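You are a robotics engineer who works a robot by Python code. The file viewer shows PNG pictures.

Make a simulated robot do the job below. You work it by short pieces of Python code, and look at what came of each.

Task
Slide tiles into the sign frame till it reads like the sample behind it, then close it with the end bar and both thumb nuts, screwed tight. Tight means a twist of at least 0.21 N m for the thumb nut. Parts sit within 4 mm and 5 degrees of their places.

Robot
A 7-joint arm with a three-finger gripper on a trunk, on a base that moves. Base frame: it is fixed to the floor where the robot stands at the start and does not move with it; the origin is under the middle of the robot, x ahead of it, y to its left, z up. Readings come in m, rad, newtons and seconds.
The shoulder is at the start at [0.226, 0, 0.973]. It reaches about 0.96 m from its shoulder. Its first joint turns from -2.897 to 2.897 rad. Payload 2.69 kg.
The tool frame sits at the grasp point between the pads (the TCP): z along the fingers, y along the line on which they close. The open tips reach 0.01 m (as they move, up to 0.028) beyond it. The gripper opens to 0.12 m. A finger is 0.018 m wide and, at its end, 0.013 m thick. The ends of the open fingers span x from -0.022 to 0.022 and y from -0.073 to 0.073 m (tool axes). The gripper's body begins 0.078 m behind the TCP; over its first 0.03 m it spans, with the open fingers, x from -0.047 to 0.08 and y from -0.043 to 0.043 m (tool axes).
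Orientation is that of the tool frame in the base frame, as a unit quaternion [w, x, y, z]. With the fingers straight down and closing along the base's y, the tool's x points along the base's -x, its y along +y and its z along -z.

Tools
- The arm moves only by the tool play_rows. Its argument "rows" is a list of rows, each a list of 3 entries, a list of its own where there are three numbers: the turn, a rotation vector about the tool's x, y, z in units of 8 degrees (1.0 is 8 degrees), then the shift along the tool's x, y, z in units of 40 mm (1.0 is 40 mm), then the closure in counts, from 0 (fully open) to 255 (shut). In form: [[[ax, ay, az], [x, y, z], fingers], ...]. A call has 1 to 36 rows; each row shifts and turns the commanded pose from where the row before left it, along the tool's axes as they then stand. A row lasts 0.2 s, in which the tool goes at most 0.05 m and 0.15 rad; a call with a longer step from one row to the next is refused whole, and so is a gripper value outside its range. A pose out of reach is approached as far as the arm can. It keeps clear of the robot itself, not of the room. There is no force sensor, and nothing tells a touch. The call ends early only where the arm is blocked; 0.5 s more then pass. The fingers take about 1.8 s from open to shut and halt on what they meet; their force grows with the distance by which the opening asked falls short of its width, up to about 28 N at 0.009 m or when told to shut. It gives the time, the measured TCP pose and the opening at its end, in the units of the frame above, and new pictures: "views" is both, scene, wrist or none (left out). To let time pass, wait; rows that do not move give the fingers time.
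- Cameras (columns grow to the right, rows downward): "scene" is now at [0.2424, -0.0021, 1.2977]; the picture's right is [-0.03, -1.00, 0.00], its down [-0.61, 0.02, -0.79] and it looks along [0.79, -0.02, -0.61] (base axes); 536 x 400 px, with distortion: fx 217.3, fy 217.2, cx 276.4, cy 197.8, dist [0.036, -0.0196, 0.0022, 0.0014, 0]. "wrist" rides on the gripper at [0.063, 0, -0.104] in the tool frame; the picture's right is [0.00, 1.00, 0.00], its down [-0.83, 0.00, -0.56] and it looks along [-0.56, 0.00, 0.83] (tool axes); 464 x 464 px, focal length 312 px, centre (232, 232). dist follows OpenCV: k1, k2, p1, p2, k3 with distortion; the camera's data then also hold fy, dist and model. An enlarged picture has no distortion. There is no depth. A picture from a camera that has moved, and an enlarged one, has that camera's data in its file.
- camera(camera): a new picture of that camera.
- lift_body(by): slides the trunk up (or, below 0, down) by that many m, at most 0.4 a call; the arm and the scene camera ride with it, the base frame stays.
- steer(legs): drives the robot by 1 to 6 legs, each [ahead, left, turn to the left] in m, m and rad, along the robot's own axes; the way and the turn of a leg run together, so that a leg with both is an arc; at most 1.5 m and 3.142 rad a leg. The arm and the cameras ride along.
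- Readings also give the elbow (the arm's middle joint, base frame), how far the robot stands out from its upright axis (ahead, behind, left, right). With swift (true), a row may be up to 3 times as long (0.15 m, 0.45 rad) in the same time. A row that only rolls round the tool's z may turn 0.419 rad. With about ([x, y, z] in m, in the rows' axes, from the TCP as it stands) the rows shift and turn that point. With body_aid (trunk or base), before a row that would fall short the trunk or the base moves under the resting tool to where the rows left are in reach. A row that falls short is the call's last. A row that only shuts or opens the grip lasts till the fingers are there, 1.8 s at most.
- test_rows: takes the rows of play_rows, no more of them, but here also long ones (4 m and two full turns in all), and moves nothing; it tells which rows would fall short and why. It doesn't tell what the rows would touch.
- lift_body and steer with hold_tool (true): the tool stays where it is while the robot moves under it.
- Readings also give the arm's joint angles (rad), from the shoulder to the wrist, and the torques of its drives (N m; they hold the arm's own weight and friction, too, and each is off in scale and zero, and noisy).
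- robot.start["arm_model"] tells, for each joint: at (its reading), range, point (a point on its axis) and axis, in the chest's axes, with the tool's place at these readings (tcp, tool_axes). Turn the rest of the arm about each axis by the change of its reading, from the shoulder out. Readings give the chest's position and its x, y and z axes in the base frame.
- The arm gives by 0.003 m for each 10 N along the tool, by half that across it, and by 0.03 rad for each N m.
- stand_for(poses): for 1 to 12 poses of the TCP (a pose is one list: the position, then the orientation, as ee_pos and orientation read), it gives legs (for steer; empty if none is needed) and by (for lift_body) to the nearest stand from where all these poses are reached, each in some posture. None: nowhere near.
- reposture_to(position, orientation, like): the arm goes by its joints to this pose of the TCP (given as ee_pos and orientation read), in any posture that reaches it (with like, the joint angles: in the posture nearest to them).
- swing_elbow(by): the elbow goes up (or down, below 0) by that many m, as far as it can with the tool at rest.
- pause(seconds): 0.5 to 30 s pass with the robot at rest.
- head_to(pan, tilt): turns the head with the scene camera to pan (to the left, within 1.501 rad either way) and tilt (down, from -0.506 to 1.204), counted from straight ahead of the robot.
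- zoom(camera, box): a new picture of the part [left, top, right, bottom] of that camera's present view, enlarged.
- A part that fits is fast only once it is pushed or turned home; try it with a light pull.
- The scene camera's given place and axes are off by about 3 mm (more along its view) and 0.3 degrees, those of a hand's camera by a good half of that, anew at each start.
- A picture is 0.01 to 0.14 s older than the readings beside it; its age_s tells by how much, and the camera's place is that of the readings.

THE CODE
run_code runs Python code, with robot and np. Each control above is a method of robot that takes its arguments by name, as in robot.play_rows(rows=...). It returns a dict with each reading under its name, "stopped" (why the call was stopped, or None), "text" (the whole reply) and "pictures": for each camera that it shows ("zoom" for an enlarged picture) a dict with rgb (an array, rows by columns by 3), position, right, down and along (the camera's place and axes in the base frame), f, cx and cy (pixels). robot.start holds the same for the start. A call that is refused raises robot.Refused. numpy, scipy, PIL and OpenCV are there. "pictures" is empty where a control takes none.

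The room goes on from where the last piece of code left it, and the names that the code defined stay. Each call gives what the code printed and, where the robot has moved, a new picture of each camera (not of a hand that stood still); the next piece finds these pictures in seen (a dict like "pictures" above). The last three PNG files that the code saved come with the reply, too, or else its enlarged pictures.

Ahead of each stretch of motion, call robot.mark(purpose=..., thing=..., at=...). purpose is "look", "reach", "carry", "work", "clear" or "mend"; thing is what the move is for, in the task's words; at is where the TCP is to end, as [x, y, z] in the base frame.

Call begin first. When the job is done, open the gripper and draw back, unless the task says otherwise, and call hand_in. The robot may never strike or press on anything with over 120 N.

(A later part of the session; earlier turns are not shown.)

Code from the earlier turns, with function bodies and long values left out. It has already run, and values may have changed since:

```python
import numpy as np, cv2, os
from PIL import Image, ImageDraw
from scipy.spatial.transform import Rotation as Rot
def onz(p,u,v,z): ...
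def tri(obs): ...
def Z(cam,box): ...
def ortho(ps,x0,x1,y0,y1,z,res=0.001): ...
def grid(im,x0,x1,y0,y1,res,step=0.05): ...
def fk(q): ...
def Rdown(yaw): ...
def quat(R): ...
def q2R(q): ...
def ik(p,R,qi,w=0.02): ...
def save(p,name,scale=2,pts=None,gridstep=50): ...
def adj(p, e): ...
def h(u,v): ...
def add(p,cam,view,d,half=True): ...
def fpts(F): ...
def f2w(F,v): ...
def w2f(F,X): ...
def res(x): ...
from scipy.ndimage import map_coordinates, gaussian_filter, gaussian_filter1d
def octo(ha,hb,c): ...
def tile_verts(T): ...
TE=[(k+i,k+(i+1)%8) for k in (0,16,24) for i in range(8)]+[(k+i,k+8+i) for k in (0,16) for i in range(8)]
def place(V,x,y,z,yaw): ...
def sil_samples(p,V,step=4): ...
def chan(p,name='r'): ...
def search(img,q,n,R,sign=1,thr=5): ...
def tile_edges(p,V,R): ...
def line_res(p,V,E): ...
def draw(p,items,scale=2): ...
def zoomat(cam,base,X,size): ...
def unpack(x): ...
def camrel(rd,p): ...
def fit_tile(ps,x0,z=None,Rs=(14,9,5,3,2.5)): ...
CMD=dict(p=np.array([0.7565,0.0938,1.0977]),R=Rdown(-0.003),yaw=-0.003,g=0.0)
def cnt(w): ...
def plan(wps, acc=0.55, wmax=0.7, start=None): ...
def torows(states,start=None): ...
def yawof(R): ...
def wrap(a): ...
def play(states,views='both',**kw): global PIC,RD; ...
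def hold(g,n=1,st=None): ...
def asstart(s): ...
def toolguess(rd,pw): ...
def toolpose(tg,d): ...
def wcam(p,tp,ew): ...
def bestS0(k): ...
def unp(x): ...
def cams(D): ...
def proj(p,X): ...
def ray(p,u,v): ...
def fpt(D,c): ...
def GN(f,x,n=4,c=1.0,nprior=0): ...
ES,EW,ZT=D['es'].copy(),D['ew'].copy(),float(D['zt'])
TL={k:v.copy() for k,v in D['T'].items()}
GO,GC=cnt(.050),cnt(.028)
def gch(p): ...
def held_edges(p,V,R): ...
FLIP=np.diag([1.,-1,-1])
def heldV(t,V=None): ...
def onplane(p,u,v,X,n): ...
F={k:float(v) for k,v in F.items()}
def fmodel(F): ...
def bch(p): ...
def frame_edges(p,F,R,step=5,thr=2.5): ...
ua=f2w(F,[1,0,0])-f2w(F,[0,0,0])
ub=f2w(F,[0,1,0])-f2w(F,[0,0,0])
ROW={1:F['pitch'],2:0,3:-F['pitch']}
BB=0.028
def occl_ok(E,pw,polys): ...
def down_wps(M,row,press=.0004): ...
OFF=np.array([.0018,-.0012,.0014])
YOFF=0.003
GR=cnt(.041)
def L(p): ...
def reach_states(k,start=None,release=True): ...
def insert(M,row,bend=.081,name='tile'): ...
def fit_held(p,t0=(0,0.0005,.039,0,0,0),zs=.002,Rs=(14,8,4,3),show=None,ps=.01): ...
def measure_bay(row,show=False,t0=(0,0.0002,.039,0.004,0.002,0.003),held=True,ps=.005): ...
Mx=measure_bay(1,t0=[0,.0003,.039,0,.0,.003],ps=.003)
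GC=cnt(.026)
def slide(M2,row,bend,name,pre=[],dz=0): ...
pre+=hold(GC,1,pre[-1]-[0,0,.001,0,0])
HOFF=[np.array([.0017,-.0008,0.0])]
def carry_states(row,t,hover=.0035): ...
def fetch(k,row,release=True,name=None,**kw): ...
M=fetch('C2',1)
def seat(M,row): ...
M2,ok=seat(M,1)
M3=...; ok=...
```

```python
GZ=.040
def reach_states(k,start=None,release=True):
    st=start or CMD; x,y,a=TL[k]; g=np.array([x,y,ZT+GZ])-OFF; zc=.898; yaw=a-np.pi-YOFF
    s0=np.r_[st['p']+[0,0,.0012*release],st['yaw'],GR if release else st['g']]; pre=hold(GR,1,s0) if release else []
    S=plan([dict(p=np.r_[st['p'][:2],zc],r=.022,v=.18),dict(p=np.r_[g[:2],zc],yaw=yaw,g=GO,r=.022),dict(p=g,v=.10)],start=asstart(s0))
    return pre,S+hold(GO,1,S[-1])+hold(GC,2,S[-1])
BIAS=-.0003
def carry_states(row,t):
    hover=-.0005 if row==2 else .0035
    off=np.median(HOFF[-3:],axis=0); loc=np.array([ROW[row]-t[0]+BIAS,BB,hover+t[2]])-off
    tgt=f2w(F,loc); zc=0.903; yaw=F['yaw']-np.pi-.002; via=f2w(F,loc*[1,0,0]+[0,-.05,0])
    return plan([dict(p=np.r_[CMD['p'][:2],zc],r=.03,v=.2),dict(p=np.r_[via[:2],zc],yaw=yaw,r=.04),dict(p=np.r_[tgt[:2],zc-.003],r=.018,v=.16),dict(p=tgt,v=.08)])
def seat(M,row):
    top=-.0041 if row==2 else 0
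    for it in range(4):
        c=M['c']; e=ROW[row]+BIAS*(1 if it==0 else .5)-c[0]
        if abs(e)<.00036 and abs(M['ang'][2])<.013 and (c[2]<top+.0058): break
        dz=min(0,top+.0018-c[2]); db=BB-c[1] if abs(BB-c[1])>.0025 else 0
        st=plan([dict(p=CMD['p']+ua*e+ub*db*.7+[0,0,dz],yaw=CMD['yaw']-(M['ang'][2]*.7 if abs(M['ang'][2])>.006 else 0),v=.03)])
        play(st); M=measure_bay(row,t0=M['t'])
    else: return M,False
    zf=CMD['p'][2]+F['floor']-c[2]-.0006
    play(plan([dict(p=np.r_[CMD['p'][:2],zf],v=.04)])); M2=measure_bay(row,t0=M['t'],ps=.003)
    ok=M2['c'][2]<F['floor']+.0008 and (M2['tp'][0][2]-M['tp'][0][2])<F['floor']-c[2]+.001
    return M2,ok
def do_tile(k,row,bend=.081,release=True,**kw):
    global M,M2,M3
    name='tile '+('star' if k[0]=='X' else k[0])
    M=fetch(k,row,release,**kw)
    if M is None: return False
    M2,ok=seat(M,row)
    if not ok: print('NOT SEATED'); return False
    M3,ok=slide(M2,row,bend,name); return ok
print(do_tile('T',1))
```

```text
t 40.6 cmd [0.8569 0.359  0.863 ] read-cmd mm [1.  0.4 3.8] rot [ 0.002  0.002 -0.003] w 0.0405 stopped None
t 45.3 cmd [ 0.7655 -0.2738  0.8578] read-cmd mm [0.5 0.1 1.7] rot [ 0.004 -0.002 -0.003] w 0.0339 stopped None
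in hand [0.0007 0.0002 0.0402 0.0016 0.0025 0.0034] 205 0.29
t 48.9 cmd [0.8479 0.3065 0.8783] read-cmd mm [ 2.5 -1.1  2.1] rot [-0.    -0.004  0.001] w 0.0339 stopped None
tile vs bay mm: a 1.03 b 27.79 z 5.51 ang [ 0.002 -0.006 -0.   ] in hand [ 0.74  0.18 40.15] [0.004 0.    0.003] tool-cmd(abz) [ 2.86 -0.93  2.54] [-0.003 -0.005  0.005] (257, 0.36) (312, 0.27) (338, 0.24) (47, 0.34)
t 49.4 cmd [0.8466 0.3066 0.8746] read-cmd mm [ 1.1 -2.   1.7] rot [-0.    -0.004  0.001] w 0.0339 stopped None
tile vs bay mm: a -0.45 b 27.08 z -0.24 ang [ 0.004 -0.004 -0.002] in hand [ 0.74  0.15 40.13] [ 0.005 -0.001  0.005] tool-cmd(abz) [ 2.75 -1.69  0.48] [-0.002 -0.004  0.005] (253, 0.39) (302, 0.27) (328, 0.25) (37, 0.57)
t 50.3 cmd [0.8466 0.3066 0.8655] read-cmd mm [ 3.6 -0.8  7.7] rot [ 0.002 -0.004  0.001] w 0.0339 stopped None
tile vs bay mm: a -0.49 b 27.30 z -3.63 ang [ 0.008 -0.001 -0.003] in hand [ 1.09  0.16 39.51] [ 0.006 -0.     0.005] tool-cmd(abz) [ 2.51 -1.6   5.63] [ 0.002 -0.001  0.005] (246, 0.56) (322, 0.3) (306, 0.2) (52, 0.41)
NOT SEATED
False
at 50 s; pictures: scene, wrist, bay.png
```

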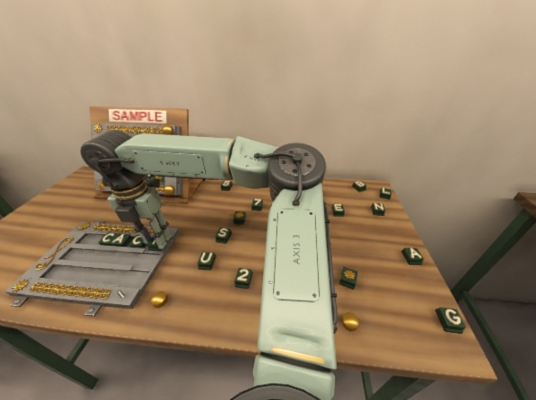

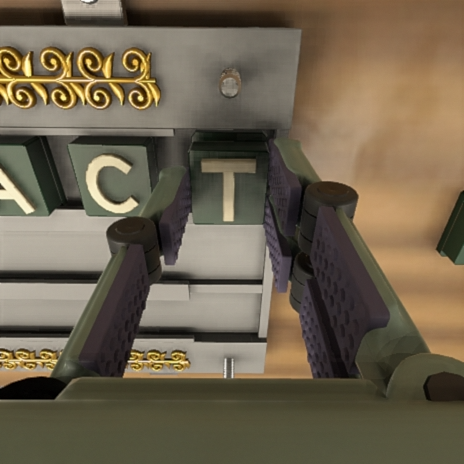

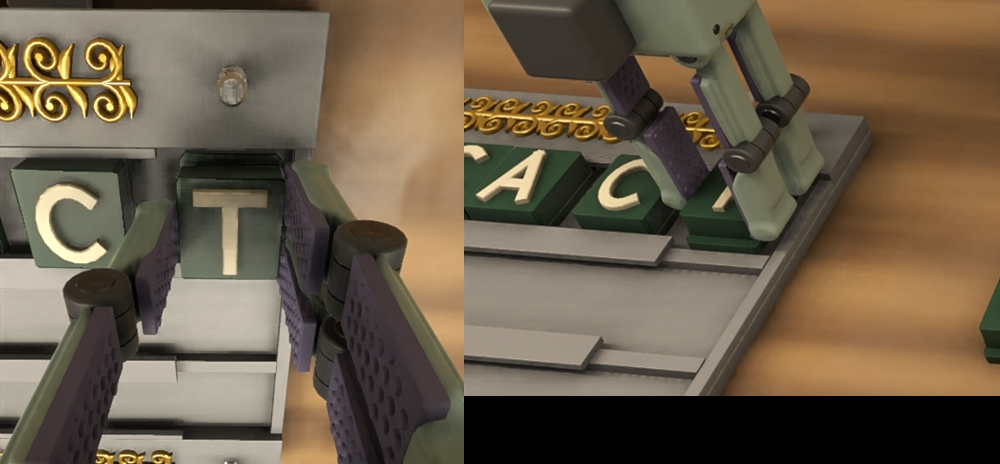

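```python
Mx=measure_bay(1,t0=M['t'],ps=.05); print(Mx['V'][24:]*1e3)
p0=CMD['p'].copy()
robot.mark(purpose='mend',thing='tile T',at=L(p0))
st=plan([dict(p=p0+[0,0,.0042]+ua*.0009,v=.03)])
play(st); Mx=measure_bay(1,t0=Mx['t'],ps=.02); print(Mx['V'][24:]*1e3)
```

```text
tile vs bay mm: a -0.35 b 27.25 z -3.58 ang [ 0.006 -0.014 -0.002] in hand [ 1.23  0.19 39.43] [0.004 0.013 0.005] tool-cmd(abz) [ 2.52 -1.62  5.6 ] [ 0.002 -0.001  0.005] (244, 0.54) (325, 0.29) (308, 0.2) (52, 0.34)
[[ 21.6809  42.2013  -3.1812]
 [ 19.6857  44.206   -3.1965]
 [-20.3103  44.3013  -3.7569]
 [-22.3147  42.3061  -3.7977]
 [-22.3835  12.3068  -3.9883]
 [-20.3883  10.3021  -3.973 ]
 [ 19.6077  10.2068  -3.4126]
 [ 21.6121  12.202   -3.3718]]
t 50.7 cmd [0.8475 0.3065 0.8697] read-cmd mm [ 2.8 -0.6  3.4] rot [0.    0.    0.001] w 0.0339 stopped None
tile vs bay mm: a -0.38 b 27.22 z -4.04 ang [ 0.004 -0.002 -0.003] in hand [ 0.99  0.21 39.26] [0.004 0.    0.006] tool-cmd(abz) [ 1.79 -1.58  0.78] [ 0.001 -0.001  0.004] (236, 0.48) (312, 0.23) (302, 0.18) (51, 0.26)
[[ 21.6683  42.1439  -3.9395]
 [ 19.6752  44.1508  -3.934 ]
 [-20.3245  44.2893  -3.9977]
 [-22.3314  42.2962  -4.0095]
 [-22.435   12.2967  -4.1397]
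 [-20.442   10.2898  -4.1452]
 [ 19.5577  10.1514  -4.0815]
 [ 21.5646  12.1444  -4.0696]]
at 51 s; pictures: scene, wrist, bay.png
```

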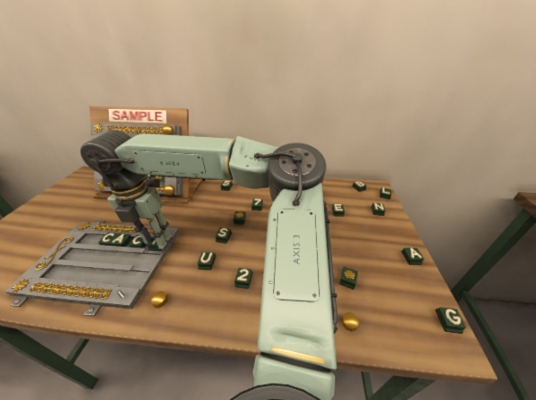

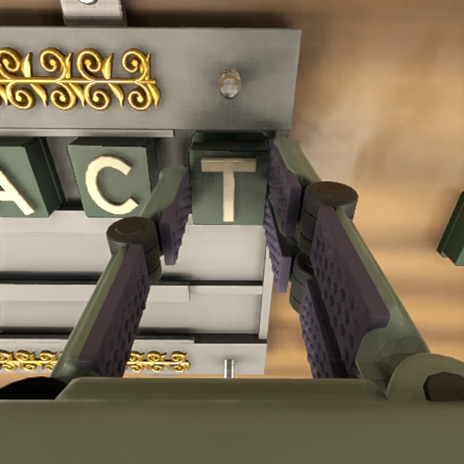

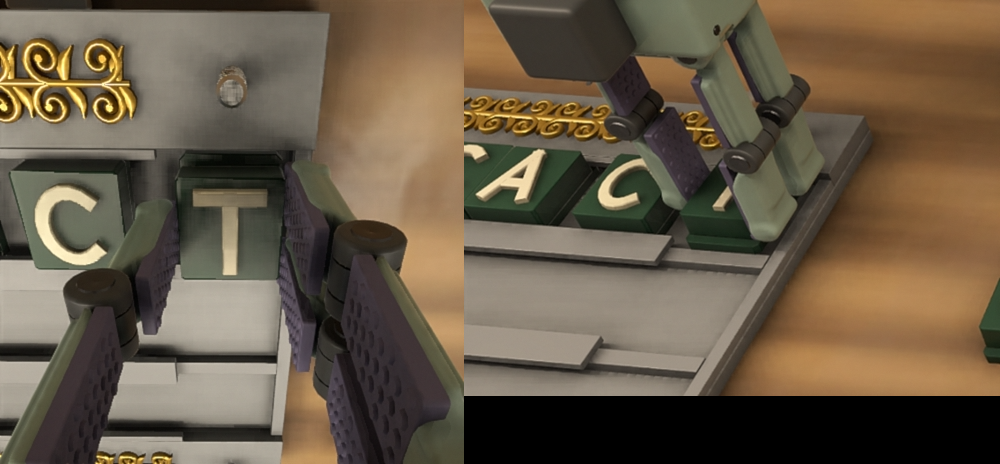

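```python
p0=CMD['p'].copy()
st=plan([dict(p=p0+ua*.0014,v=.03)]); st+=plan([dict(p=p0+ua*.0014+[0,0,-.0052],v=.02)],start=asstart(st[-1]))
play(st); M2=measure_bay(1,t0=Mx['t'],ps=.003)
if M2['c'][2]<F['floor']+.0008:
    M3,ok=slide(M2,1,.081,'tile T'); print(ok)
```

```text
t 51.5 cmd [0.8489 0.3064 0.8645] read-cmd mm [ 0.6 -0.5  4.1] rot [-0.    -0.004  0.003] w 0.0339 stopped None
tile vs bay mm: a 0.54 b 27.43 z -8.27 ang [ 0.003 -0.004 -0.   ] in hand [ 0.39  0.21 39.99] [ 0.003 -0.     0.004] tool-cmd(abz) [ 1.78 -1.32  2.48] [-0.001 -0.005  0.006] (159, 0.35) (308, 0.3) (307, 0.26) (33, 0.71)
t 52.9 cmd [0.8558 0.3595 0.8645] read-cmd mm [ -3.7 -35.9   4.7] rot [-0.087  0.018  0.003] w 0.0339 stopped stopped in row 5: the arm was blocked; the commanded pose is now the measured one
time: 52.9
ee_pos: [0.8521, 0.3236, 0.8692]
orientation: [0.044, 0.997, -0.064, -0.006]
gripper_width: 0.0339
joint angles: [0.117, 1.909, -1.581, 1.539, -1.227, 1.662, 1.545]
joint torques: [0.8, 16.05, 7.85, -1.99, -0.5, -0.34, -0.08]
elbow: [0.7698, -0.0081, 1.0909]
joints allow a turn about the tool's z of: [1.571, -4.538]
trunk travel left (down, up): [-0.55, 0.064]
robot x, y, heading: [0.2002, -0.0008, -0.004]
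stands out: [0.739, 0.306, 0.391, 0.306]
chest position: [0.3271, -0.0009, 0.9711]
chest axes: [[1.0, -0.0044, 0.0005], [0.0044, 1.0, 0.0003], [-0.0005, -0.0003, 1.0]]
head pan, tilt: [-0.024, 0.658]
stopped in row 5: the arm was blocked; the commanded pose is now the measured one
Traceback (most recent call last):
  File "code37", line 6, in <module>
    M3,ok=slide(M2,1,.081,'tile T'); print(ok)
          ~~~~~^^^^^^^^^^^^^^^^^^^^
  File "code32", line 9, in slide
    play(pre+plan([dict(p=tgt,yaw=CMD['yaw']-M2['ang'][2]*.7,v=.06)],start=s0)); M3=measure_bay(row,t0=M2['t'],ps=.003)
    ~~~~^^^^^^^^^^^^^^^^^^^^^^^^^^^^^^^^^^^^^^^^^^^^^^^^^^^^^^^^^^^^^^^^^^^^^^^
  File "code13", line 48, in play
    if RD['stopped']: print(RD['text']); raise RuntimeError('stopped')
                                         ^^^^^^^^^^^^^^^^^^^^^^^^^^^^^
RuntimeError: stopped
at 53 s; pictures: scene, wrist, bay.png
```

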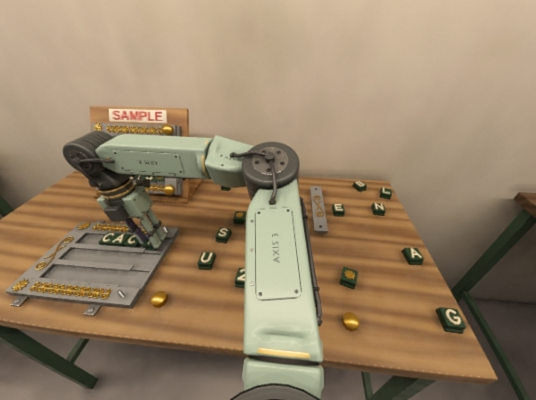

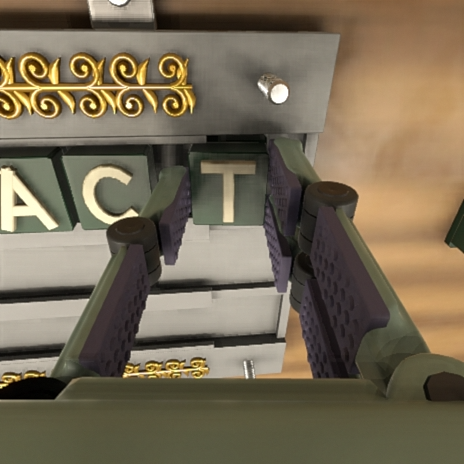

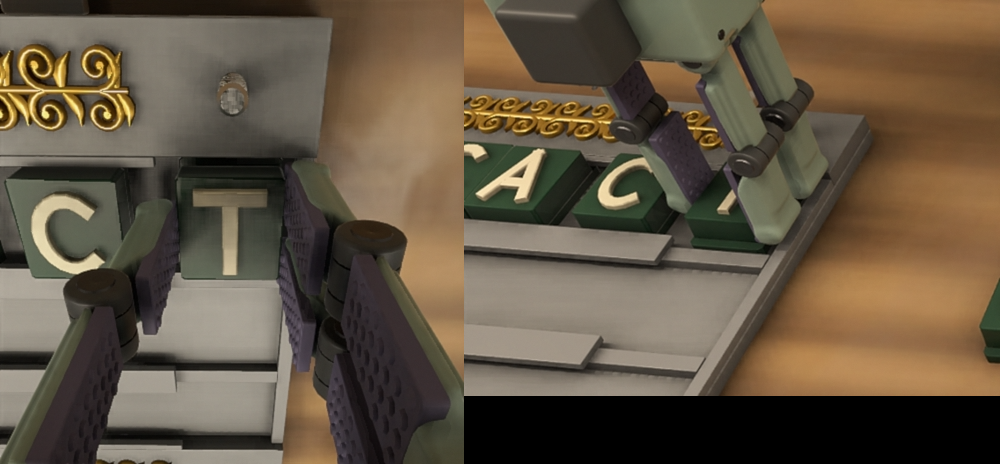

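```python
PIC=dict(seen)
print(PIC['scene']['position'],PIC['scene']['right'],PIC['scene']['along'])
pc=zoomat('scene',PIC['scene'],f2w(F,[ROW[1],.04,0]),50); save(pc,'pc.png')
for p0_ in (-.12,0):
    Mx=measure_bay(1,show=True,t0=[0,.0002,.039,0.004,p0_,.004],ps=.06); print((Mx['V'][24:]*1e3).round(1).tolist())
```

```text
[ 0.4436 -0.0037  1.2972] [-0.0296 -0.9996 -0.0003] [ 0.791  -0.0232 -0.6114]
tile vs bay mm: a -2.70 b 41.18 z -7.95 ang [-0.088  0.263 -0.015] in hand [-2.48  0.22 40.26] [ 0.004 -0.257  0.006] tool-cmd(abz) [  1.84 -37.43   2.86] [-0.091  0.018  0.005] (218, 0.57) (353, 0.45) (328, 0.21) (32, 1.02)
[[18.6, 55.5, -15.0], [16.7, 57.6, -14.6], [-22.0, 58.6, -4.3], [-23.9, 56.7, -3.6], [-24.0, 26.8, -0.9], [-22.1, 24.8, -1.2], [16.6, 23.7, -11.6], [18.5, 25.7, -12.3]]
tile vs bay mm: a -2.65 b 41.12 z -7.99 ang [-0.089  0.259 -0.015] in hand [-2.52  0.25 40.39] [ 0.004 -0.253  0.007] tool-cmd(abz) [  1.92 -37.43   2.94] [-0.091  0.018  0.006] (222, 0.64) (332, 0.41) (329, 0.22) (33, 1.01)
[[18.7, 55.5, -14.9], [16.7, 57.5, -14.6], [-21.9, 58.6, -4.4], [-23.9, 56.6, -3.7], [-24.0, 26.7, -1.0], [-22.0, 24.7, -1.4], [16.6, 23.7, -11.6], [18.6, 25.6, -12.3]]
at 53 s; pictures: pc.png, m1.png, m2.png
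```

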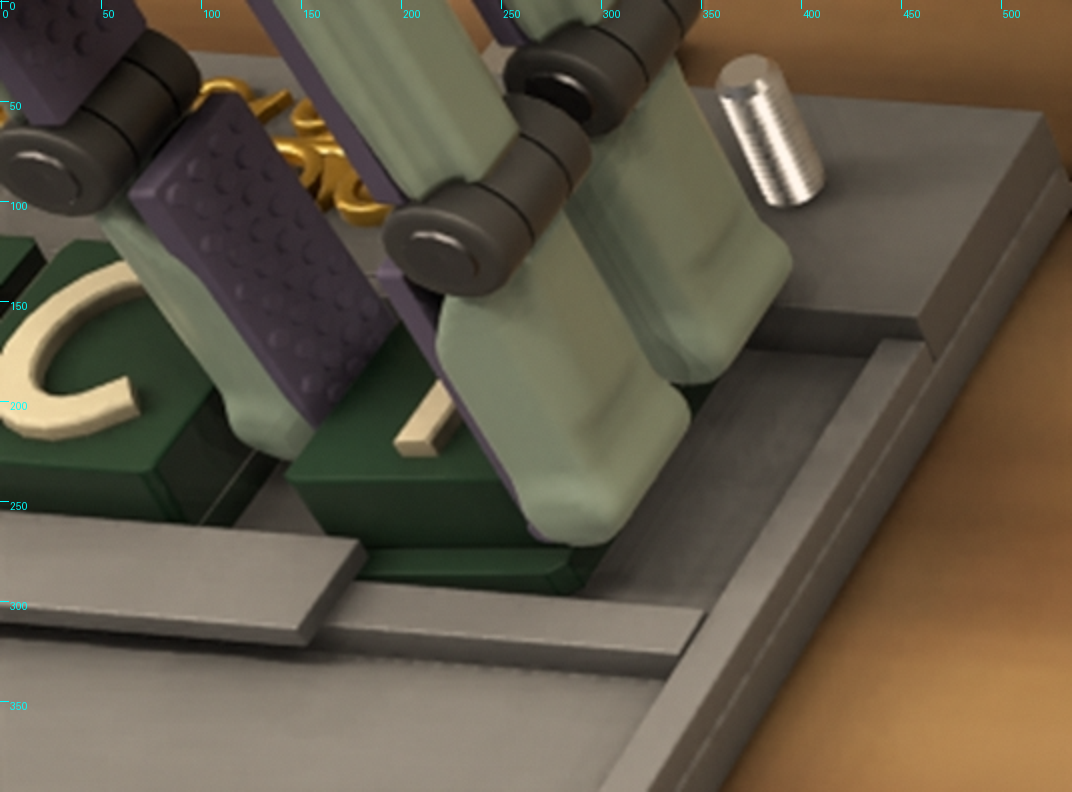

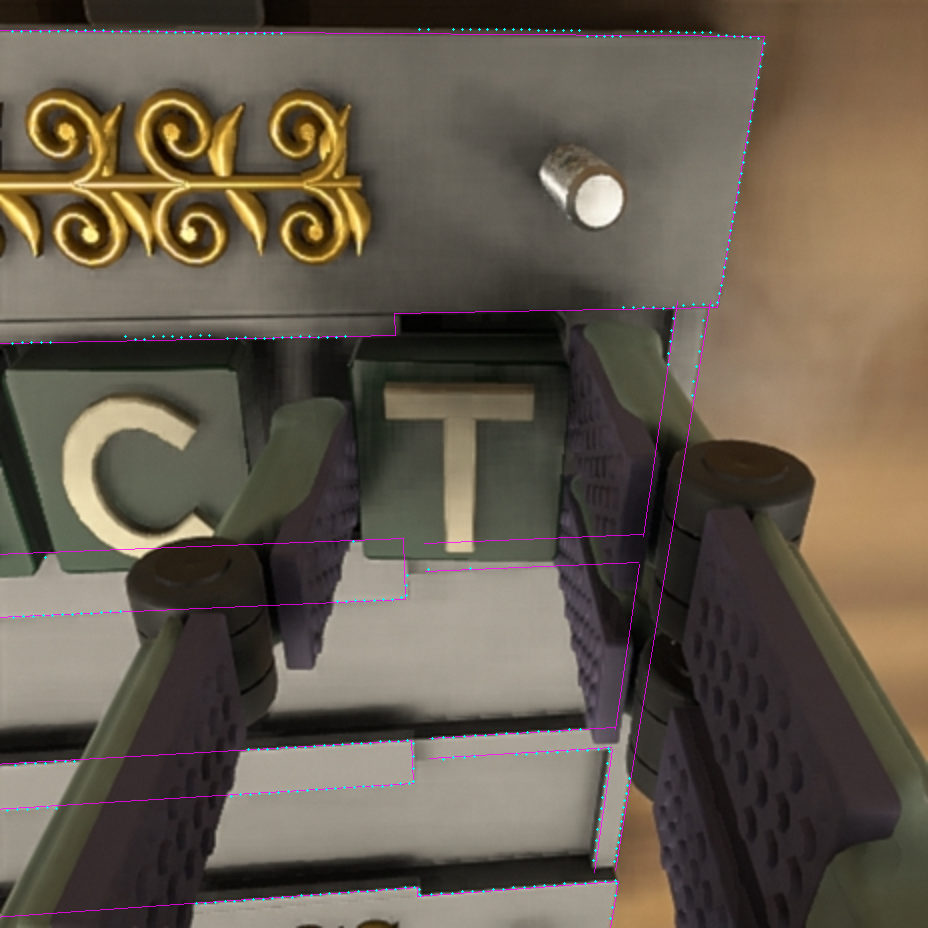

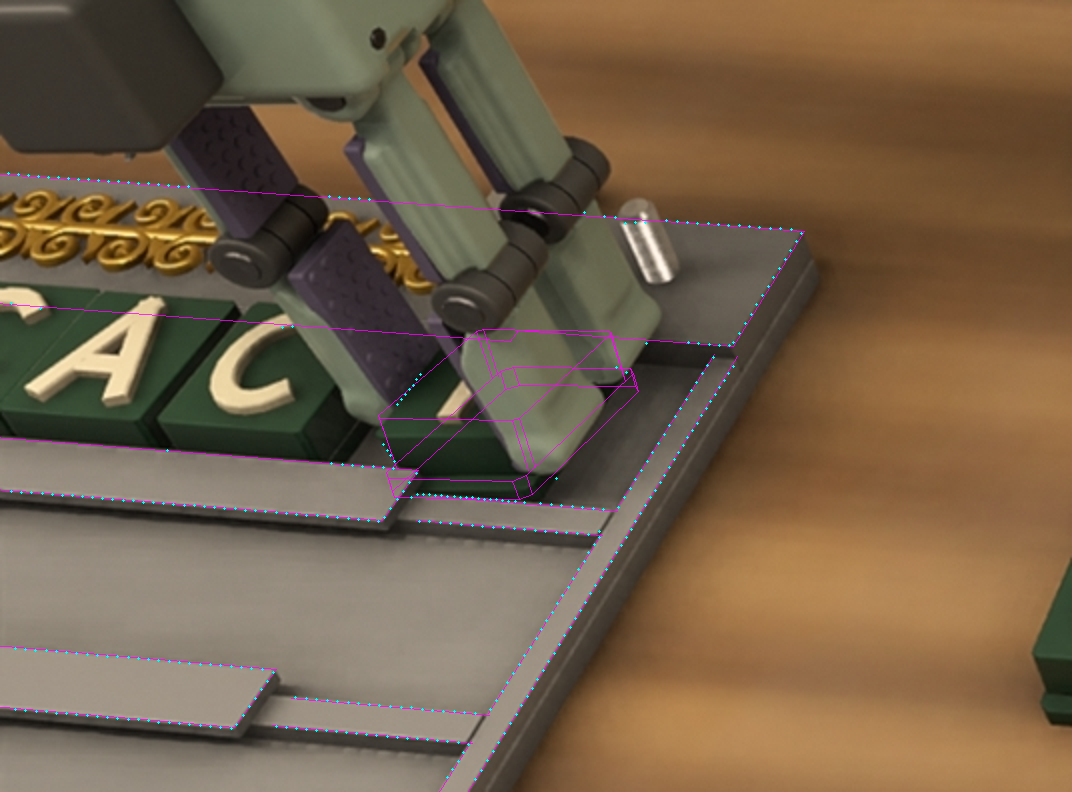

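```python
q=adj(pc,ES+np.r_[0,0,0,Mx['x'][12:14],0])
def ap(u,v,a): return ((w2f(F,onplane(q,*h(u,v),f2w(F,[ROW[1]+a,0,0]),ua))-[ROW[1],0,0])*1e3).round(1)
print('T top edge',ap(296,478,-.018),ap(495,481,-.018)); print('T flange root',ap(370,548,-.018),ap(540,548,-.018)); print('T flange outer top',ap(400,564,-.022),ap(558,566,-.022))
print('C top edge',ap(5,463,-.018),ap(145,471,-.018)); print('lip corner',ap(362,540,-.0191),'rib far edge',ap(500,592,-.02275))
pa=Z('wrist',[142,110,322,290]); save(pa,'pa.png')
print(RD['text'])
```

```text
T top edge [-18.   57.9   9.7] [-18.   31.2  12.1]
T flange root [-18.   53.2  -3.1] [-18.   29.8  -0.4]
T flange outer top [-22.   45.9  -0.5] [-22.   24.5   1.6]
C top edge [-18.   96.7   8.2] [-18.   78.1   8.8]
lip corner [-19.1  52.5  -0.1] rib far edge [-22.7  33.5  -3.5]
time: 52.9
ee_pos: [0.8521, 0.3236, 0.8692]
orientation: [0.044, 0.997, -0.064, -0.006]
gripper_width: 0.0339
joint angles: [0.117, 1.909, -1.581, 1.539, -1.227, 1.662, 1.545]
joint torques: [0.8, 16.05, 7.85, -1.99, -0.5, -0.34, -0.08]
elbow: [0.7698, -0.0081, 1.0909]
joints allow a turn about the tool's z of: [1.571, -4.538]
trunk travel left (down, up): [-0.55, 0.064]
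robot x, y, heading: [0.2002, -0.0008, -0.004]
stands out: [0.739, 0.306, 0.391, 0.306]
chest position: [0.3271, -0.0009, 0.9711]
chest axes: [[1.0, -0.0044, 0.0005], [0.0044, 1.0, 0.0003], [-0.0005, -0.0003, 1.0]]
head pan, tilt: [-0.024, 0.658]
stopped in row 5: the arm was blocked; the commanded pose is now the measured one
at 53 s; pictures: pa.png
```

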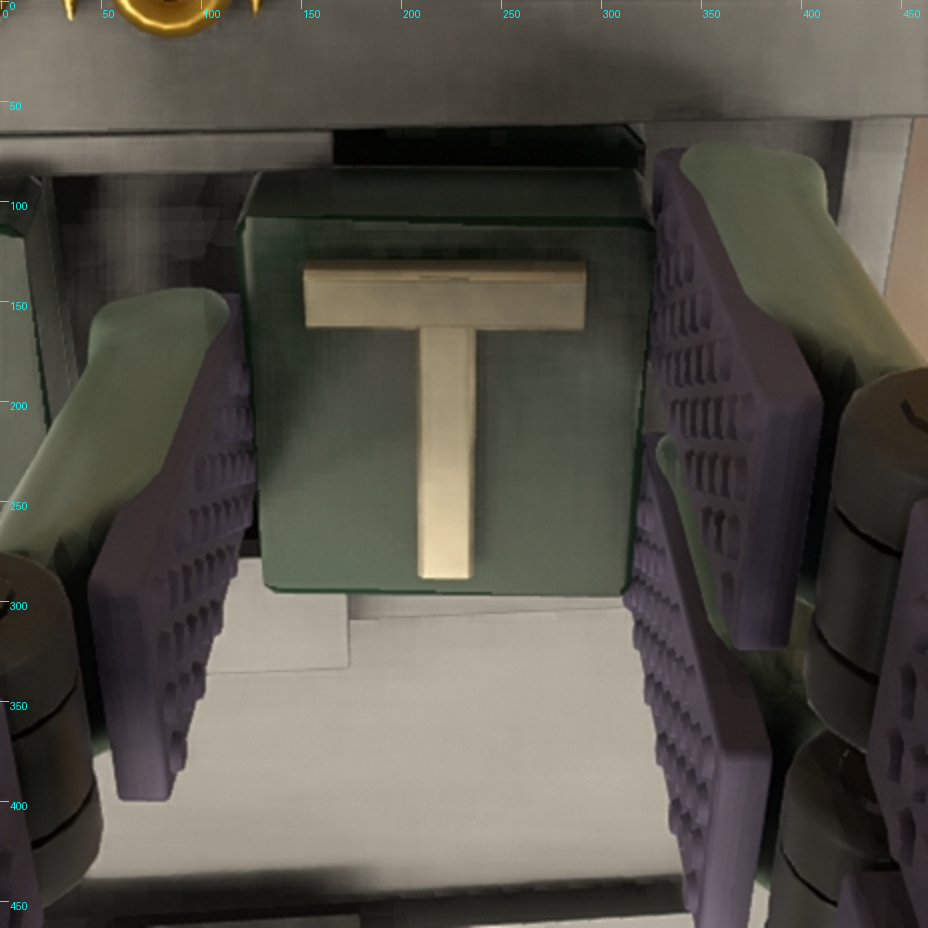

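```python
tp=Mx['tp']; print(tp[0],RD['ee_pos'],toolguess(RD,PIC['wrist'])[0])
CMD.update(p=tp[0].copy(),R=tp[1].copy(),yaw=wrap(yawof(tp[1])+np.pi)-np.pi,g=GC); print(CMD['yaw'])
robot.mark(purpose='mend',thing='tile T',at=L(f2w(F,[ROW[1],.041,F['floor']+.0398])))
g_=int(round(cnt(.040)))
tgt=f2w(F,[ROW[1],.0410,F['floor']+.0402]); R2=Rdown(F['yaw']-np.pi-.003)
rv=Rot.from_matrix(CMD['R'].T@R2).as_rotvec(); rows=[[[0,0,0],[0,0,0],g_]]*2; R_=CMD['R'].copy()
for f_ in (.3,.4,.3):
    rows.append([list(map(float,rv*f_/np.radians(8))),list(map(float,R_.T@(tgt-CMD['p'])*f_/.04)),g_]); R_=R_@Rot.from_rotvec(rv*f_).as_matrix()
RD=robot.play_rows(rows=rows,views='both'); PIC=RD['pictures']; CMD.update(p=tgt,R=R2,yaw=F['yaw']-np.pi-.003,g=g_); print(RD['text'])
Mx=measure_bay(1,show=True,t0=[0,.0002,.0398,0.0,0,.003],ps=.003)
pc=zoomat('scene',PIC['scene'],f2w(F,[ROW[1],.04,0]),50); save(pc,'pc.png')
```

```text
[0.8529 0.3221 0.8674] [0.8521, 0.3236, 0.8692] [0.8525 0.3235 0.8692]
-3.265902582108847
time: 54.5
ee_pos: [0.8526, 0.3175, 0.8655]
orientation: [-0.007, 0.998, -0.07, -0.002]
gripper_width: 0.0397
joint angles: [0.199, 1.89, -1.539, 1.627, -1.246, 1.567, 1.567]
joint torques: [0.04, 16.27, 9.04, -1.84, 0.07, -0.07, -0.09]
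elbow: [0.7704, -0.0356, 1.085]
joints allow a turn about the tool's z of: [1.571, -4.538]
trunk travel left (down, up): [-0.55, 0.064]
robot x, y, heading: [0.2031, -0.0008, -0.007]
stands out: [0.737, 0.306, 0.366, 0.306]
chest position: [0.3274, -0.0015, 0.9728]
chest axes: [[1.0, -0.0069, 0.0], [0.0069, 1.0, 0.0], [0.0, 0.0, 1.0]]
head pan, tilt: [-0.024, 0.658]
tile vs bay mm: a 0.66 b 42.42 z -8.90 ang [ 0.011  0.002 -0.008] in hand [-0.59 -2.43 38.46] [ 0.002 -0.    -0.002] tool-cmd(abz) [ 1.32 -1.39 -1.86] [ 0.01   0.001 -0.007] (176, 0.18) (323, 0.27) (323, 0.2) (33, 0.34)
at 54 s; pictures: scene, wrist, m1.png, m2.png, pc.png
```

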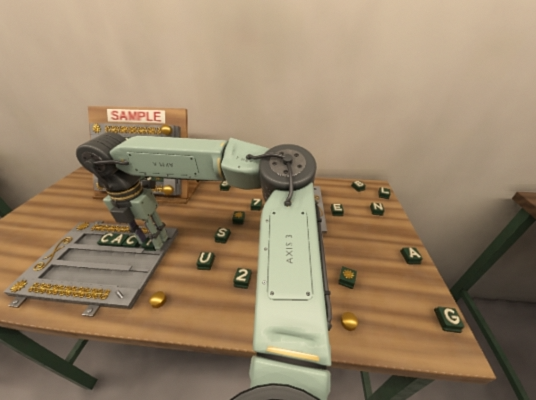

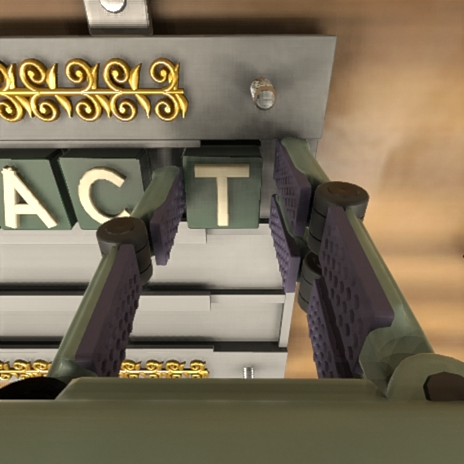

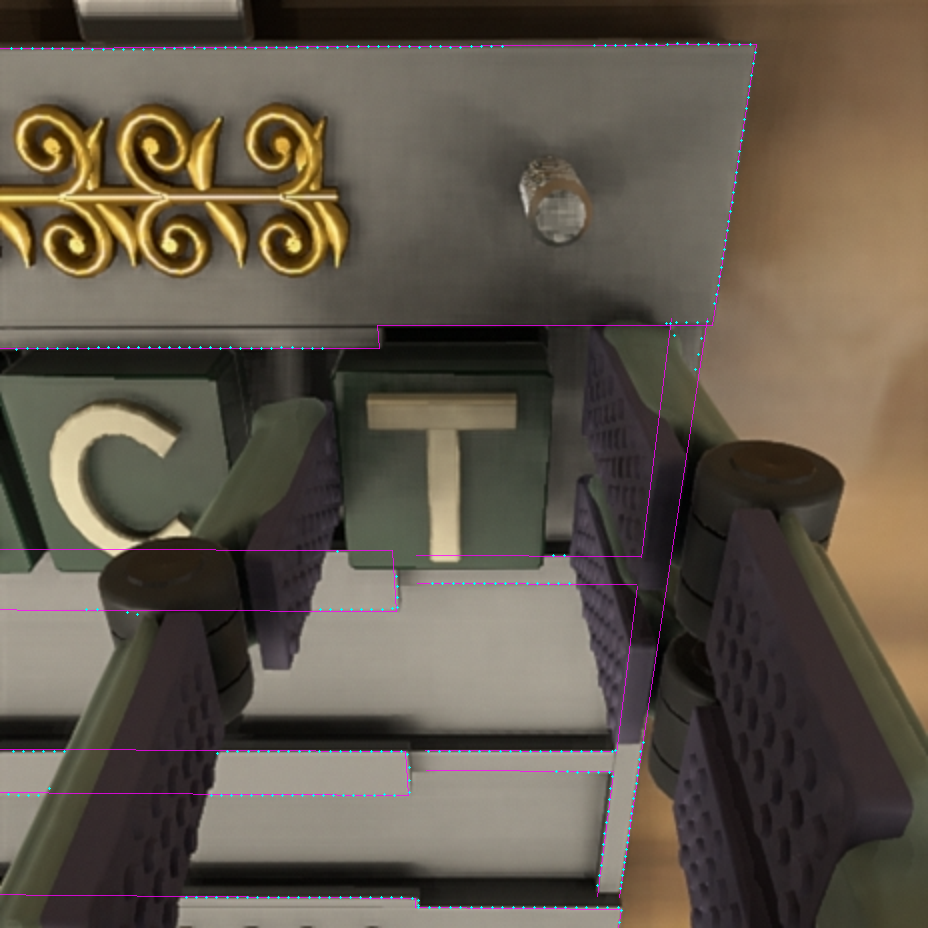

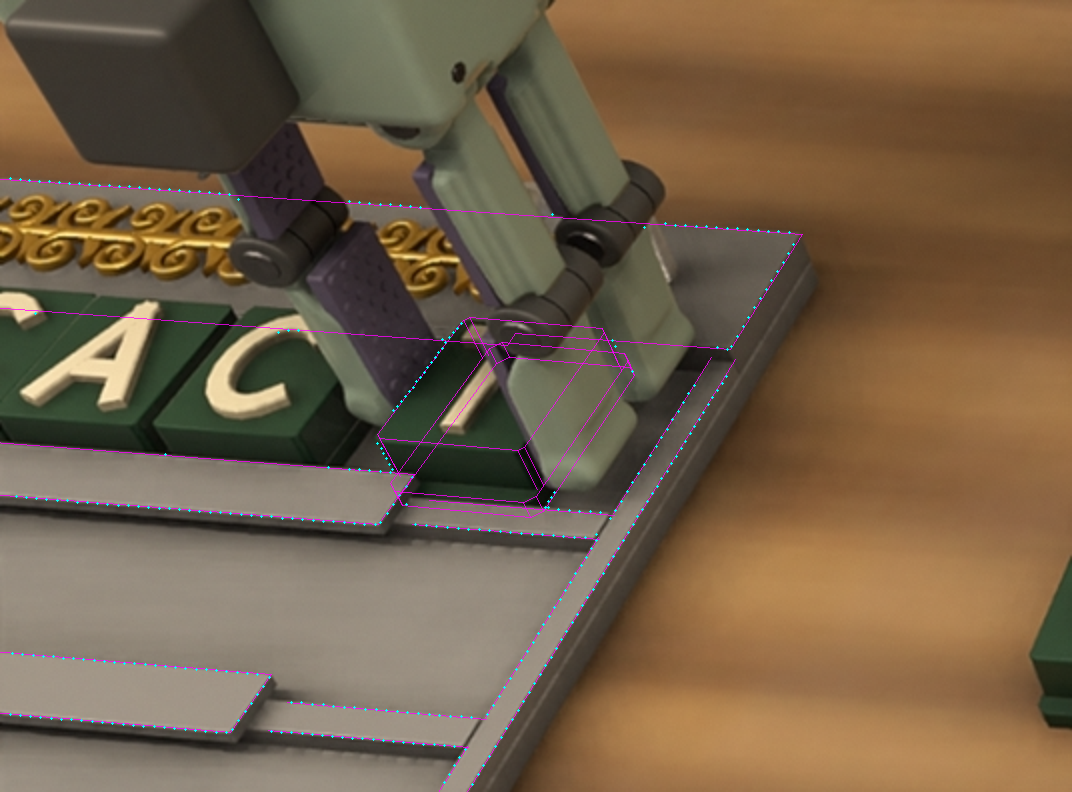

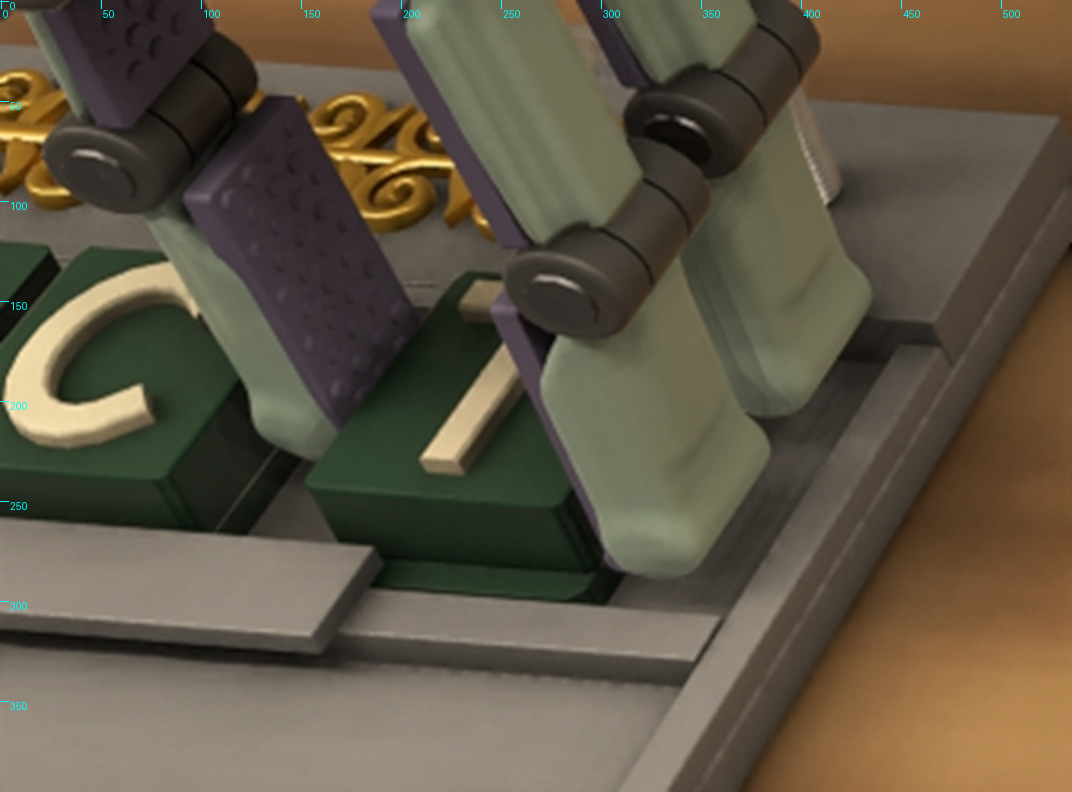

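```python
CMD['p']=CMD['p']+[0,0,-.0025]; CMD['R']=Rot.from_rotvec([.010,0,-.005]).as_matrix()@CMD['R']; CMD['yaw']-=.005
s=np.r_[CMD['p']+ub*.002+[0,0,.0008]-ua*.0004,F['yaw']-np.pi-.001,CMD['g']]
pre=[s]+hold(GC,2,s)
tgt=s[:3]+ub*(.081-.0425)+[0,0,-.0003]
robot.mark(purpose='work',thing='tile T',at=L(tgt))
play(pre+plan([dict(p=tgt,v=.04)],start=asstart(pre[-1]))); M3=measure_bay(1,t0=[0,.0002,.0392,0.003,0,.003],ps=.003)
print(PIC['scene']['position'],PIC['scene']['right'],M3['x'][12:])
```

```text
t 57.0 cmd [0.857  0.3583 0.8646] read-cmd mm [-0.8 -1.7  1.9] rot [ 0.006  0.002 -0.   ] w 0.0339 stopped None
tile vs bay mm: a -0.10 b 79.12 z -9.03 ang [ 0.005 -0.002 -0.003] in hand [-0.74  0.23 39.49] [0.002 0.    0.005] tool-cmd(abz) [ 0.99 -2.3   1.07] [ 0.003 -0.002  0.004] (181, 0.33) (345, 0.25) (344, 0.2) (23, 0.54)
[ 0.4439 -0.0049  1.2972] [-0.0321 -0.9995 -0.0001] [ 0.     -0.0002]
at 57 s; pictures: scene, wrist, bay.png
```

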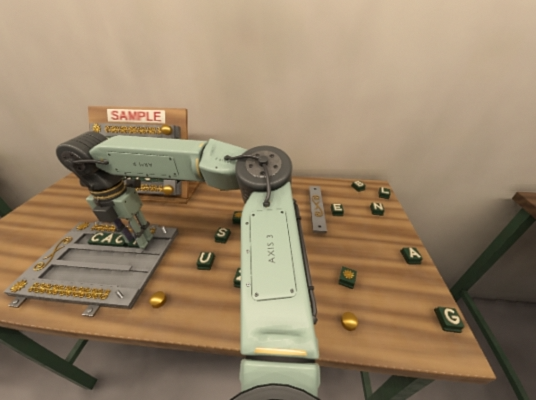

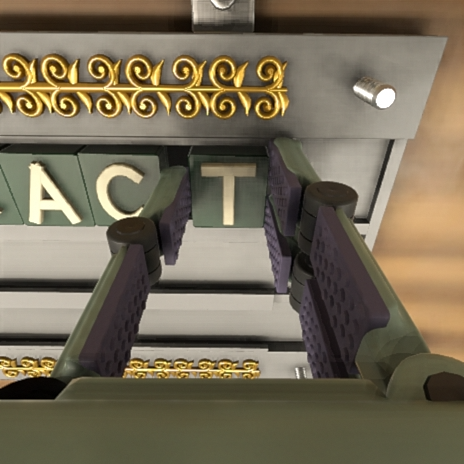

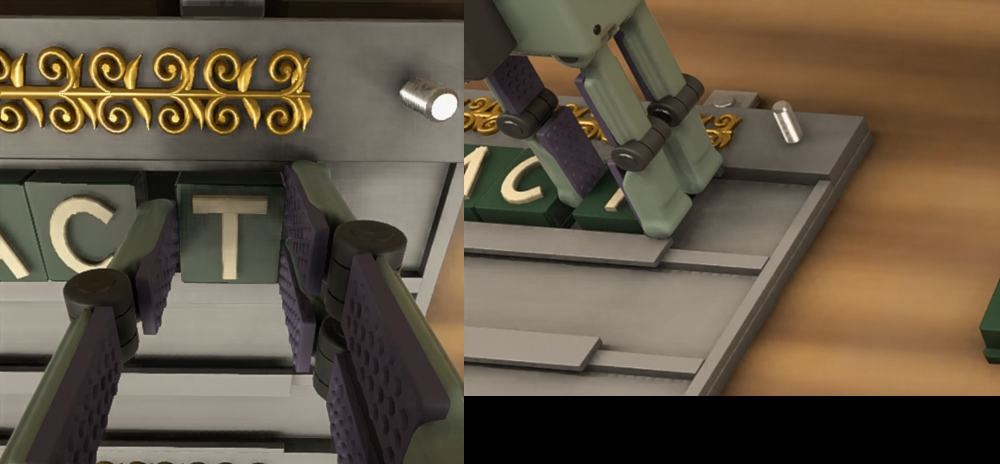

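```python
def letter(p):
    # outline measures of the tile's top face and sign in the hand's picture
    im=gaussian_filter(p['rgb'][...,0].astype(float),.7); sub=im[120:296,140:310]
    lo,hi=np.percentile(sub,25),np.percentile(sub,93)
    return np.clip((sub-lo)/(hi-lo),0.25,.7).astype(np.float32)
def moved(pa0,pa1):
    A,B=letter(pa0),letter(pa1); W=np.eye(2,3,dtype=np.float32)
    try: cc,W=cv2.findTransformECC(A,B,W,cv2.MOTION_AFFINE,(3,100,1e-6),None,5)
    except cv2.error: return np.array([99,99]),0
    P=np.array([[85,20,1],[85,160,1]],float); return (P@W.T-P[:,:2])[:,1],cc
def measure_tool(row,t):
    pa=Z('wrist',[142,110,322,290]); pb=Z('wrist',[60,20,400,360]); pc=zoomat('scene',PIC['scene'],f2w(F,[ROW[row],.035,0]),60)
    for p in (pb,pc): chan(p);bch(p)
    tg=toolguess(RD,PIC['wrist']); x=np.zeros(6); FV=f2w(F,fmodel(F)[0]); Vt=heldV(t)
    for R_ in (9,6,4,3,2.5):
        tp=toolpose(tg,x); qb=wcam(pb,tp,EW); Vw=Vt@tp[1].T+tp[0]
        Eb=occl_ok(frame_edges(qb,F,R_),qb,[cv2.convexHull(proj(qb,Vw).astype(np.float32))])
        x,rr,sd=GN(lambda x:np.r_[line_res(wcam(pb,toolpose(tg,x),EW),FV,Eb),x/np.r_[[.001]*3,[.002]*3]],x,2,c=.6,nprior=6)
    tp=toolpose(tg,x); Vw=Vt@tp[1].T+tp[0]
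    c=w2f(F,tp[0]+tp[1]@t[:3]); Rt=tp[1]@Rot.from_rotvec(t[3:]).as_matrix()@FLIP
    ang=Rot.from_matrix(Rot.from_euler('z',-F['yaw']).as_matrix()@Rt).as_rotvec()
    # scene camera: how far the tile's near top edge lies above where the model puts it
    y=np.zeros(2)
    for R_ in (6,3):
        qc=adj(pc,ES+np.r_[0,0,0,y,0]); Ec=frame_edges(qc,F,R_)
        y,_,_=GN(lambda y:np.r_[line_res(adj(pc,ES+np.r_[0,0,0,y,0]),FV,Ec),y/.002],y,2,c=.6,nprior=2)
    qc=adj(pc,ES+np.r_[0,0,0,y,0]); G=gaussian_filter(pc['rgb'][...,1].astype(float),1.); zs=[]
    for s in np.linspace(.08,.5,14):
        X=Vw[3]*(1-s)+Vw[4]*s; q=proj(qc,X)[0]; m=search(G,q,np.array([0,1.]),14,-1,1.5)
        if m is not None:
            cpx=pc['rgb'][int(m[1])-3,int(m[0])].astype(int); c2=pc['rgb'][int(m[1])+3,int(m[0])].astype(int)
            if cpx[1]>cpx[0] and cpx.sum()<260 and c2[1]>=c2[0]: zs.append(onplane(qc,*m,X,ua)[2]-X[2])
    dzs=np.median(zs) if len(zs)>3 else np.nan
    print('  tile: a %.2f b %.2f z %.2f'%((c[0]-ROW[row])*1e3,c[1]*1e3,c[2]*1e3),'ang',ang.round(3),'tool-cmd',((w2f(F,tp[0])-w2f(F,CMD['p']))*1e3).round(2),'n',len(Eb),round(float(np.median(np.abs(rr))),2),'scene edge +%.2f (%d)'%(dzs*1e3,len(zs)))
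    d=np.array(draw(qc,[(Vw,TE[:8],None)],1))
    Image.fromarray(np.concatenate([pb['rgb'],np.pad(d,((0,464-d.shape[0]),(0,0),(0,0)))],1)).save('bay.png')
    return dict(c=c,ang=ang,t=t,tp=tp,pa=pa,dzs=dzs)
HB={1:-.0005,2:-.0002,3:.0007}
def carry_states(row,t):
    hover=-.0008 if row==2 else .0030
    off=np.median(HOFF[-3:],axis=0); loc=np.array([ROW[row]-t[0]+HB[row],BB,hover+t[2]])-off
    tgt=f2w(F,loc); zc=0.903; yaw=F['yaw']-np.pi-.002; via=f2w(F,loc*[1,0,0]+[0,-.05,0])
    return plan([dict(p=np.r_[CMD['p'][:2],zc],r=.03,v=.2),dict(p=np.r_[via[:2],zc],yaw=yaw,r=.04),dict(p=np.r_[tgt[:2],zc-.003],r=.018,v=.16),dict(p=tgt,v=.08)])
def step(da=0,db=0,dz=0,dyaw=0,v=.03):
    play(plan([dict(p=CMD['p']+ua*da+ub*db+[0,0,dz],yaw=CMD['yaw']+dyaw,v=v)]))
WIN={1:(-.0001,.0012,.0007),2:(-.00014,.00034,.0001),3:(-.0010,.0003,-.0005)}  # accepted a above the ribs, and aim
def seat(M,row):
    t=M['t']; M0=M=measure_tool(row,t); sg={1:1,2:0,3:-1}[row]; boost=0; last=None
    for it in range(7):
        c=M['c']; a=c[0]-ROW[row]; z=c[2]; lo,hi,aim=WIN[row]
        dyaw=-M['ang'][2]*.8 if abs(M['ang'][2])>.007 else 0; db=(BB-c[1])*.8 if abs(BB-c[1])>.003 else 0
        if sg and z>-.0007:       # still above the tall rail
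            if sg*(a-.0001)>.0002: step(da=HB[row]-a,db=db,dz=min(0,.0022-z),dyaw=dyaw)
            else: step(db=db,dz=-.0017-z,dyaw=dyaw)
        elif lo<=a<=hi and abs(M['ang'][2])<.012 and z<.0006: break
        else:
            e=aim-a
            if last is not None and np.sign(e)==np.sign(last[0]) and abs(a-last[1])<.3*abs(last[0]): e+=np.sign(e)*.0002
            step(da=e,db=db,dz=.0012 if z<-.0038 else min(0,-.0018-z) if z>-.0008 else 0,dyaw=dyaw); last=(e,a)
        M=measure_tool(row,t)
    else: return M,False
    step(dz=F['floor']-z-.0008,v=.035); M2=measure_tool(row,t); mv,cc=moved(M0['pa'],M2['pa']); print('  moved in grip px',mv.round(2),round(cc,3))
    ok=M2['c'][2]<F['floor']+.0006 and np.abs(mv).max()<1.5 and not abs(M2['dzs']-M0['dzs'])>.0009 and np.abs(M2['ang'][:2]).max()<.015
    return M2,ok
def slide(M2,row,bend,name):
    c=M2['c']; tgt=CMD['p']+ub*(bend-c[1])+ua*(.0004-(c[0]-ROW[row]-.0001)*.9)
    robot.mark(purpose='work',thing=name,at=L(tgt))
    play(plan([dict(p=tgt,yaw=CMD['yaw']-M2['ang'][2]*.7,v=.05)])); M3=measure_tool(row,M2['t'])
    return M3,abs(M3['c'][1]-bend)<.004
HOFF=[np.array([.0021,-.001,.0012])]
M=fetch('U',1); M2,ok=seat(M,1); print(ok)
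```

```text
t 57.6 cmd [0.857  0.3583 0.8658] read-cmd mm [-0.1 -2.8  2. ] rot [ 0.006  0.002 -0.   ] w 0.0403 stopped None
t 60.7 cmd [0.794  0.1654 0.8578] read-cmd mm [-0.1 -0.4  1.4] rot [ 0.     0.006 -0.005] w 0.034 stopped None
in hand [0.0016 0.0002 0.039  0.0037 0.003  0.002 ] 220 0.32
t 62.8 cmd [0.8465 0.3067 0.876 ] read-cmd mm [ 1.2 -1.3  1.3] rot [ 0.002 -0.    -0.003] w 0.034 stopped None
tile vs bay mm: a -1.57 b 27.32 z 2.04 ang [ 0.005 -0.005 -0.005] in hand [ 1.55  0.14 38.97] [0.005 0.002 0.003] tool-cmd(abz) [ 0.92 -1.53  0.21] [-0.001 -0.003  0.   ] (230, 0.26) (268, 0.22) (327, 0.25) (39, 0.35)
  tile: a -1.75 b 27.20 z 1.55 ang [ 0.006 -0.002 -0.005] tool-cmd [ 0.85 -1.69 -0.27] n 259 0.21 scene edge +-0.18 (9)
t 63.4 cmd [0.8465 0.3067 0.8728] read-cmd mm [ 0.5 -0.8 -0.5] rot [ 0.002 -0.    -0.003] w 0.034 stopped None
  tile: a -1.78 b 27.17 z -2.07 ang [ 0.006 -0.001 -0.005] tool-cmd [ 0.85 -1.73 -0.64] n 249 0.17 scene edge +-0.11 (9)
t 63.8 cmd [0.849  0.3064 0.8728] read-cmd mm [ 0.8 -1.3  0.5] rot [ 0.002  0.002 -0.003] w 0.034 stopped None
  tile: a -0.15 b 26.94 z -2.57 ang [ 0.007 -0.002 -0.004] tool-cmd [-0.02 -1.98 -1.14] n 321 0.33 scene edge +-0.30 (9)
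t 64.2 cmd [0.8499 0.3062 0.8728] read-cmd mm [ 0.  -1.1  0.9] rot [ 0.002  0.006 -0.001] w 0.034 stopped None
  tile: a 0.35 b 26.44 z -2.47 ang [ 0.006  0.002 -0.004] tool-cmd [-0.24 -2.46 -1.04] n 321 0.25 scene edge +-0.24 (9)
t 65.0 cmd [0.8499 0.3062 0.8656] read-cmd mm [-0.9 -1.9  1.8] rot [ 0.004  0.006 -0.003] w 0.034 stopped None
  tile: a 0.10 b 27.39 z -8.12 ang [ 0.009  0.007 -0.003] tool-cmd [-0.29 -1.62  0.45] n 313 0.24 scene edge +0.55 (10)
  moved in grip px [-0.26  0.04] 0.998
False
at 65 s; pictures: scene, wrist, bay.png
```

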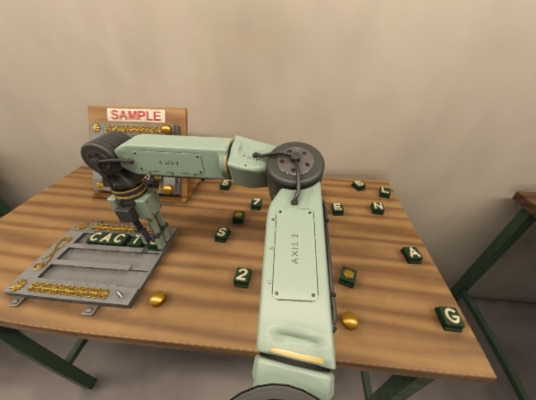

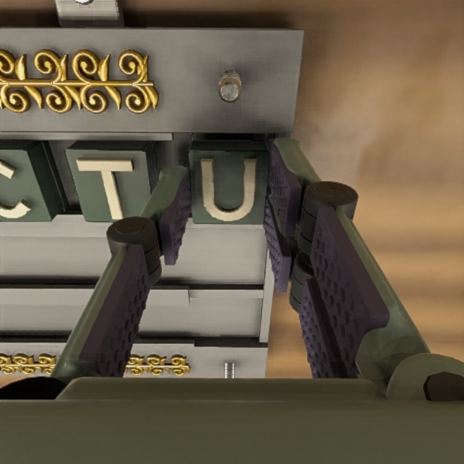

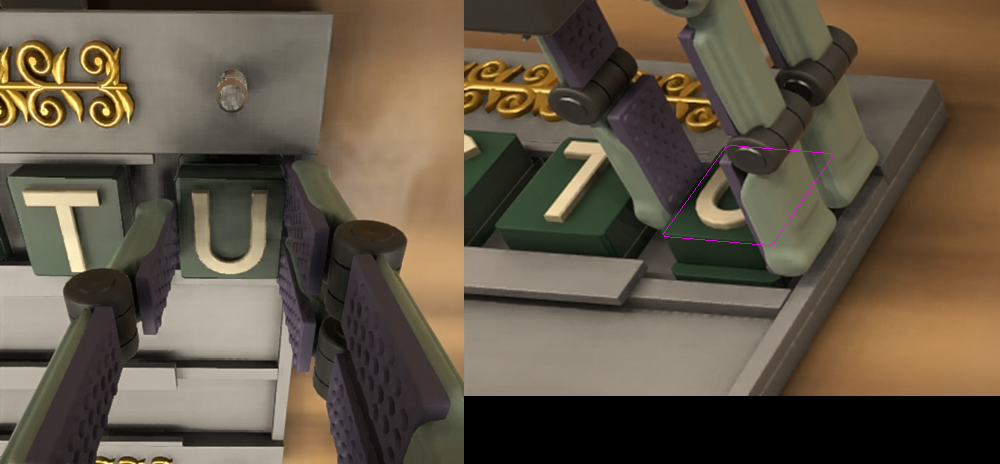

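```python
step(dz=-.0016); M2b=measure_tool(1,M['t']); print(moved(M2['pa'],M2b['pa'])); print(RD['joint torques'])
```

```text
t 65.5 cmd [0.8499 0.3062 0.864 ] read-cmd mm [-0.8 -0.6  2.7] rot [ 0.006  0.006 -0.001] w 0.034 stopped None
  tile: a 0.08 b 27.43 z -9.21 ang [ 0.01   0.006 -0.003] tool-cmd [-0.32 -1.6   0.96] n 299 0.23 scene edge +0.56 (10)
(array([-0.0786, -0.015 ]), 0.9997707550664906)
[1.88, 16.81, 7.96, -3.1, -1.15, 0.04, -0.06]
at 66 s; pictures: scene, wrist, bay.png
```

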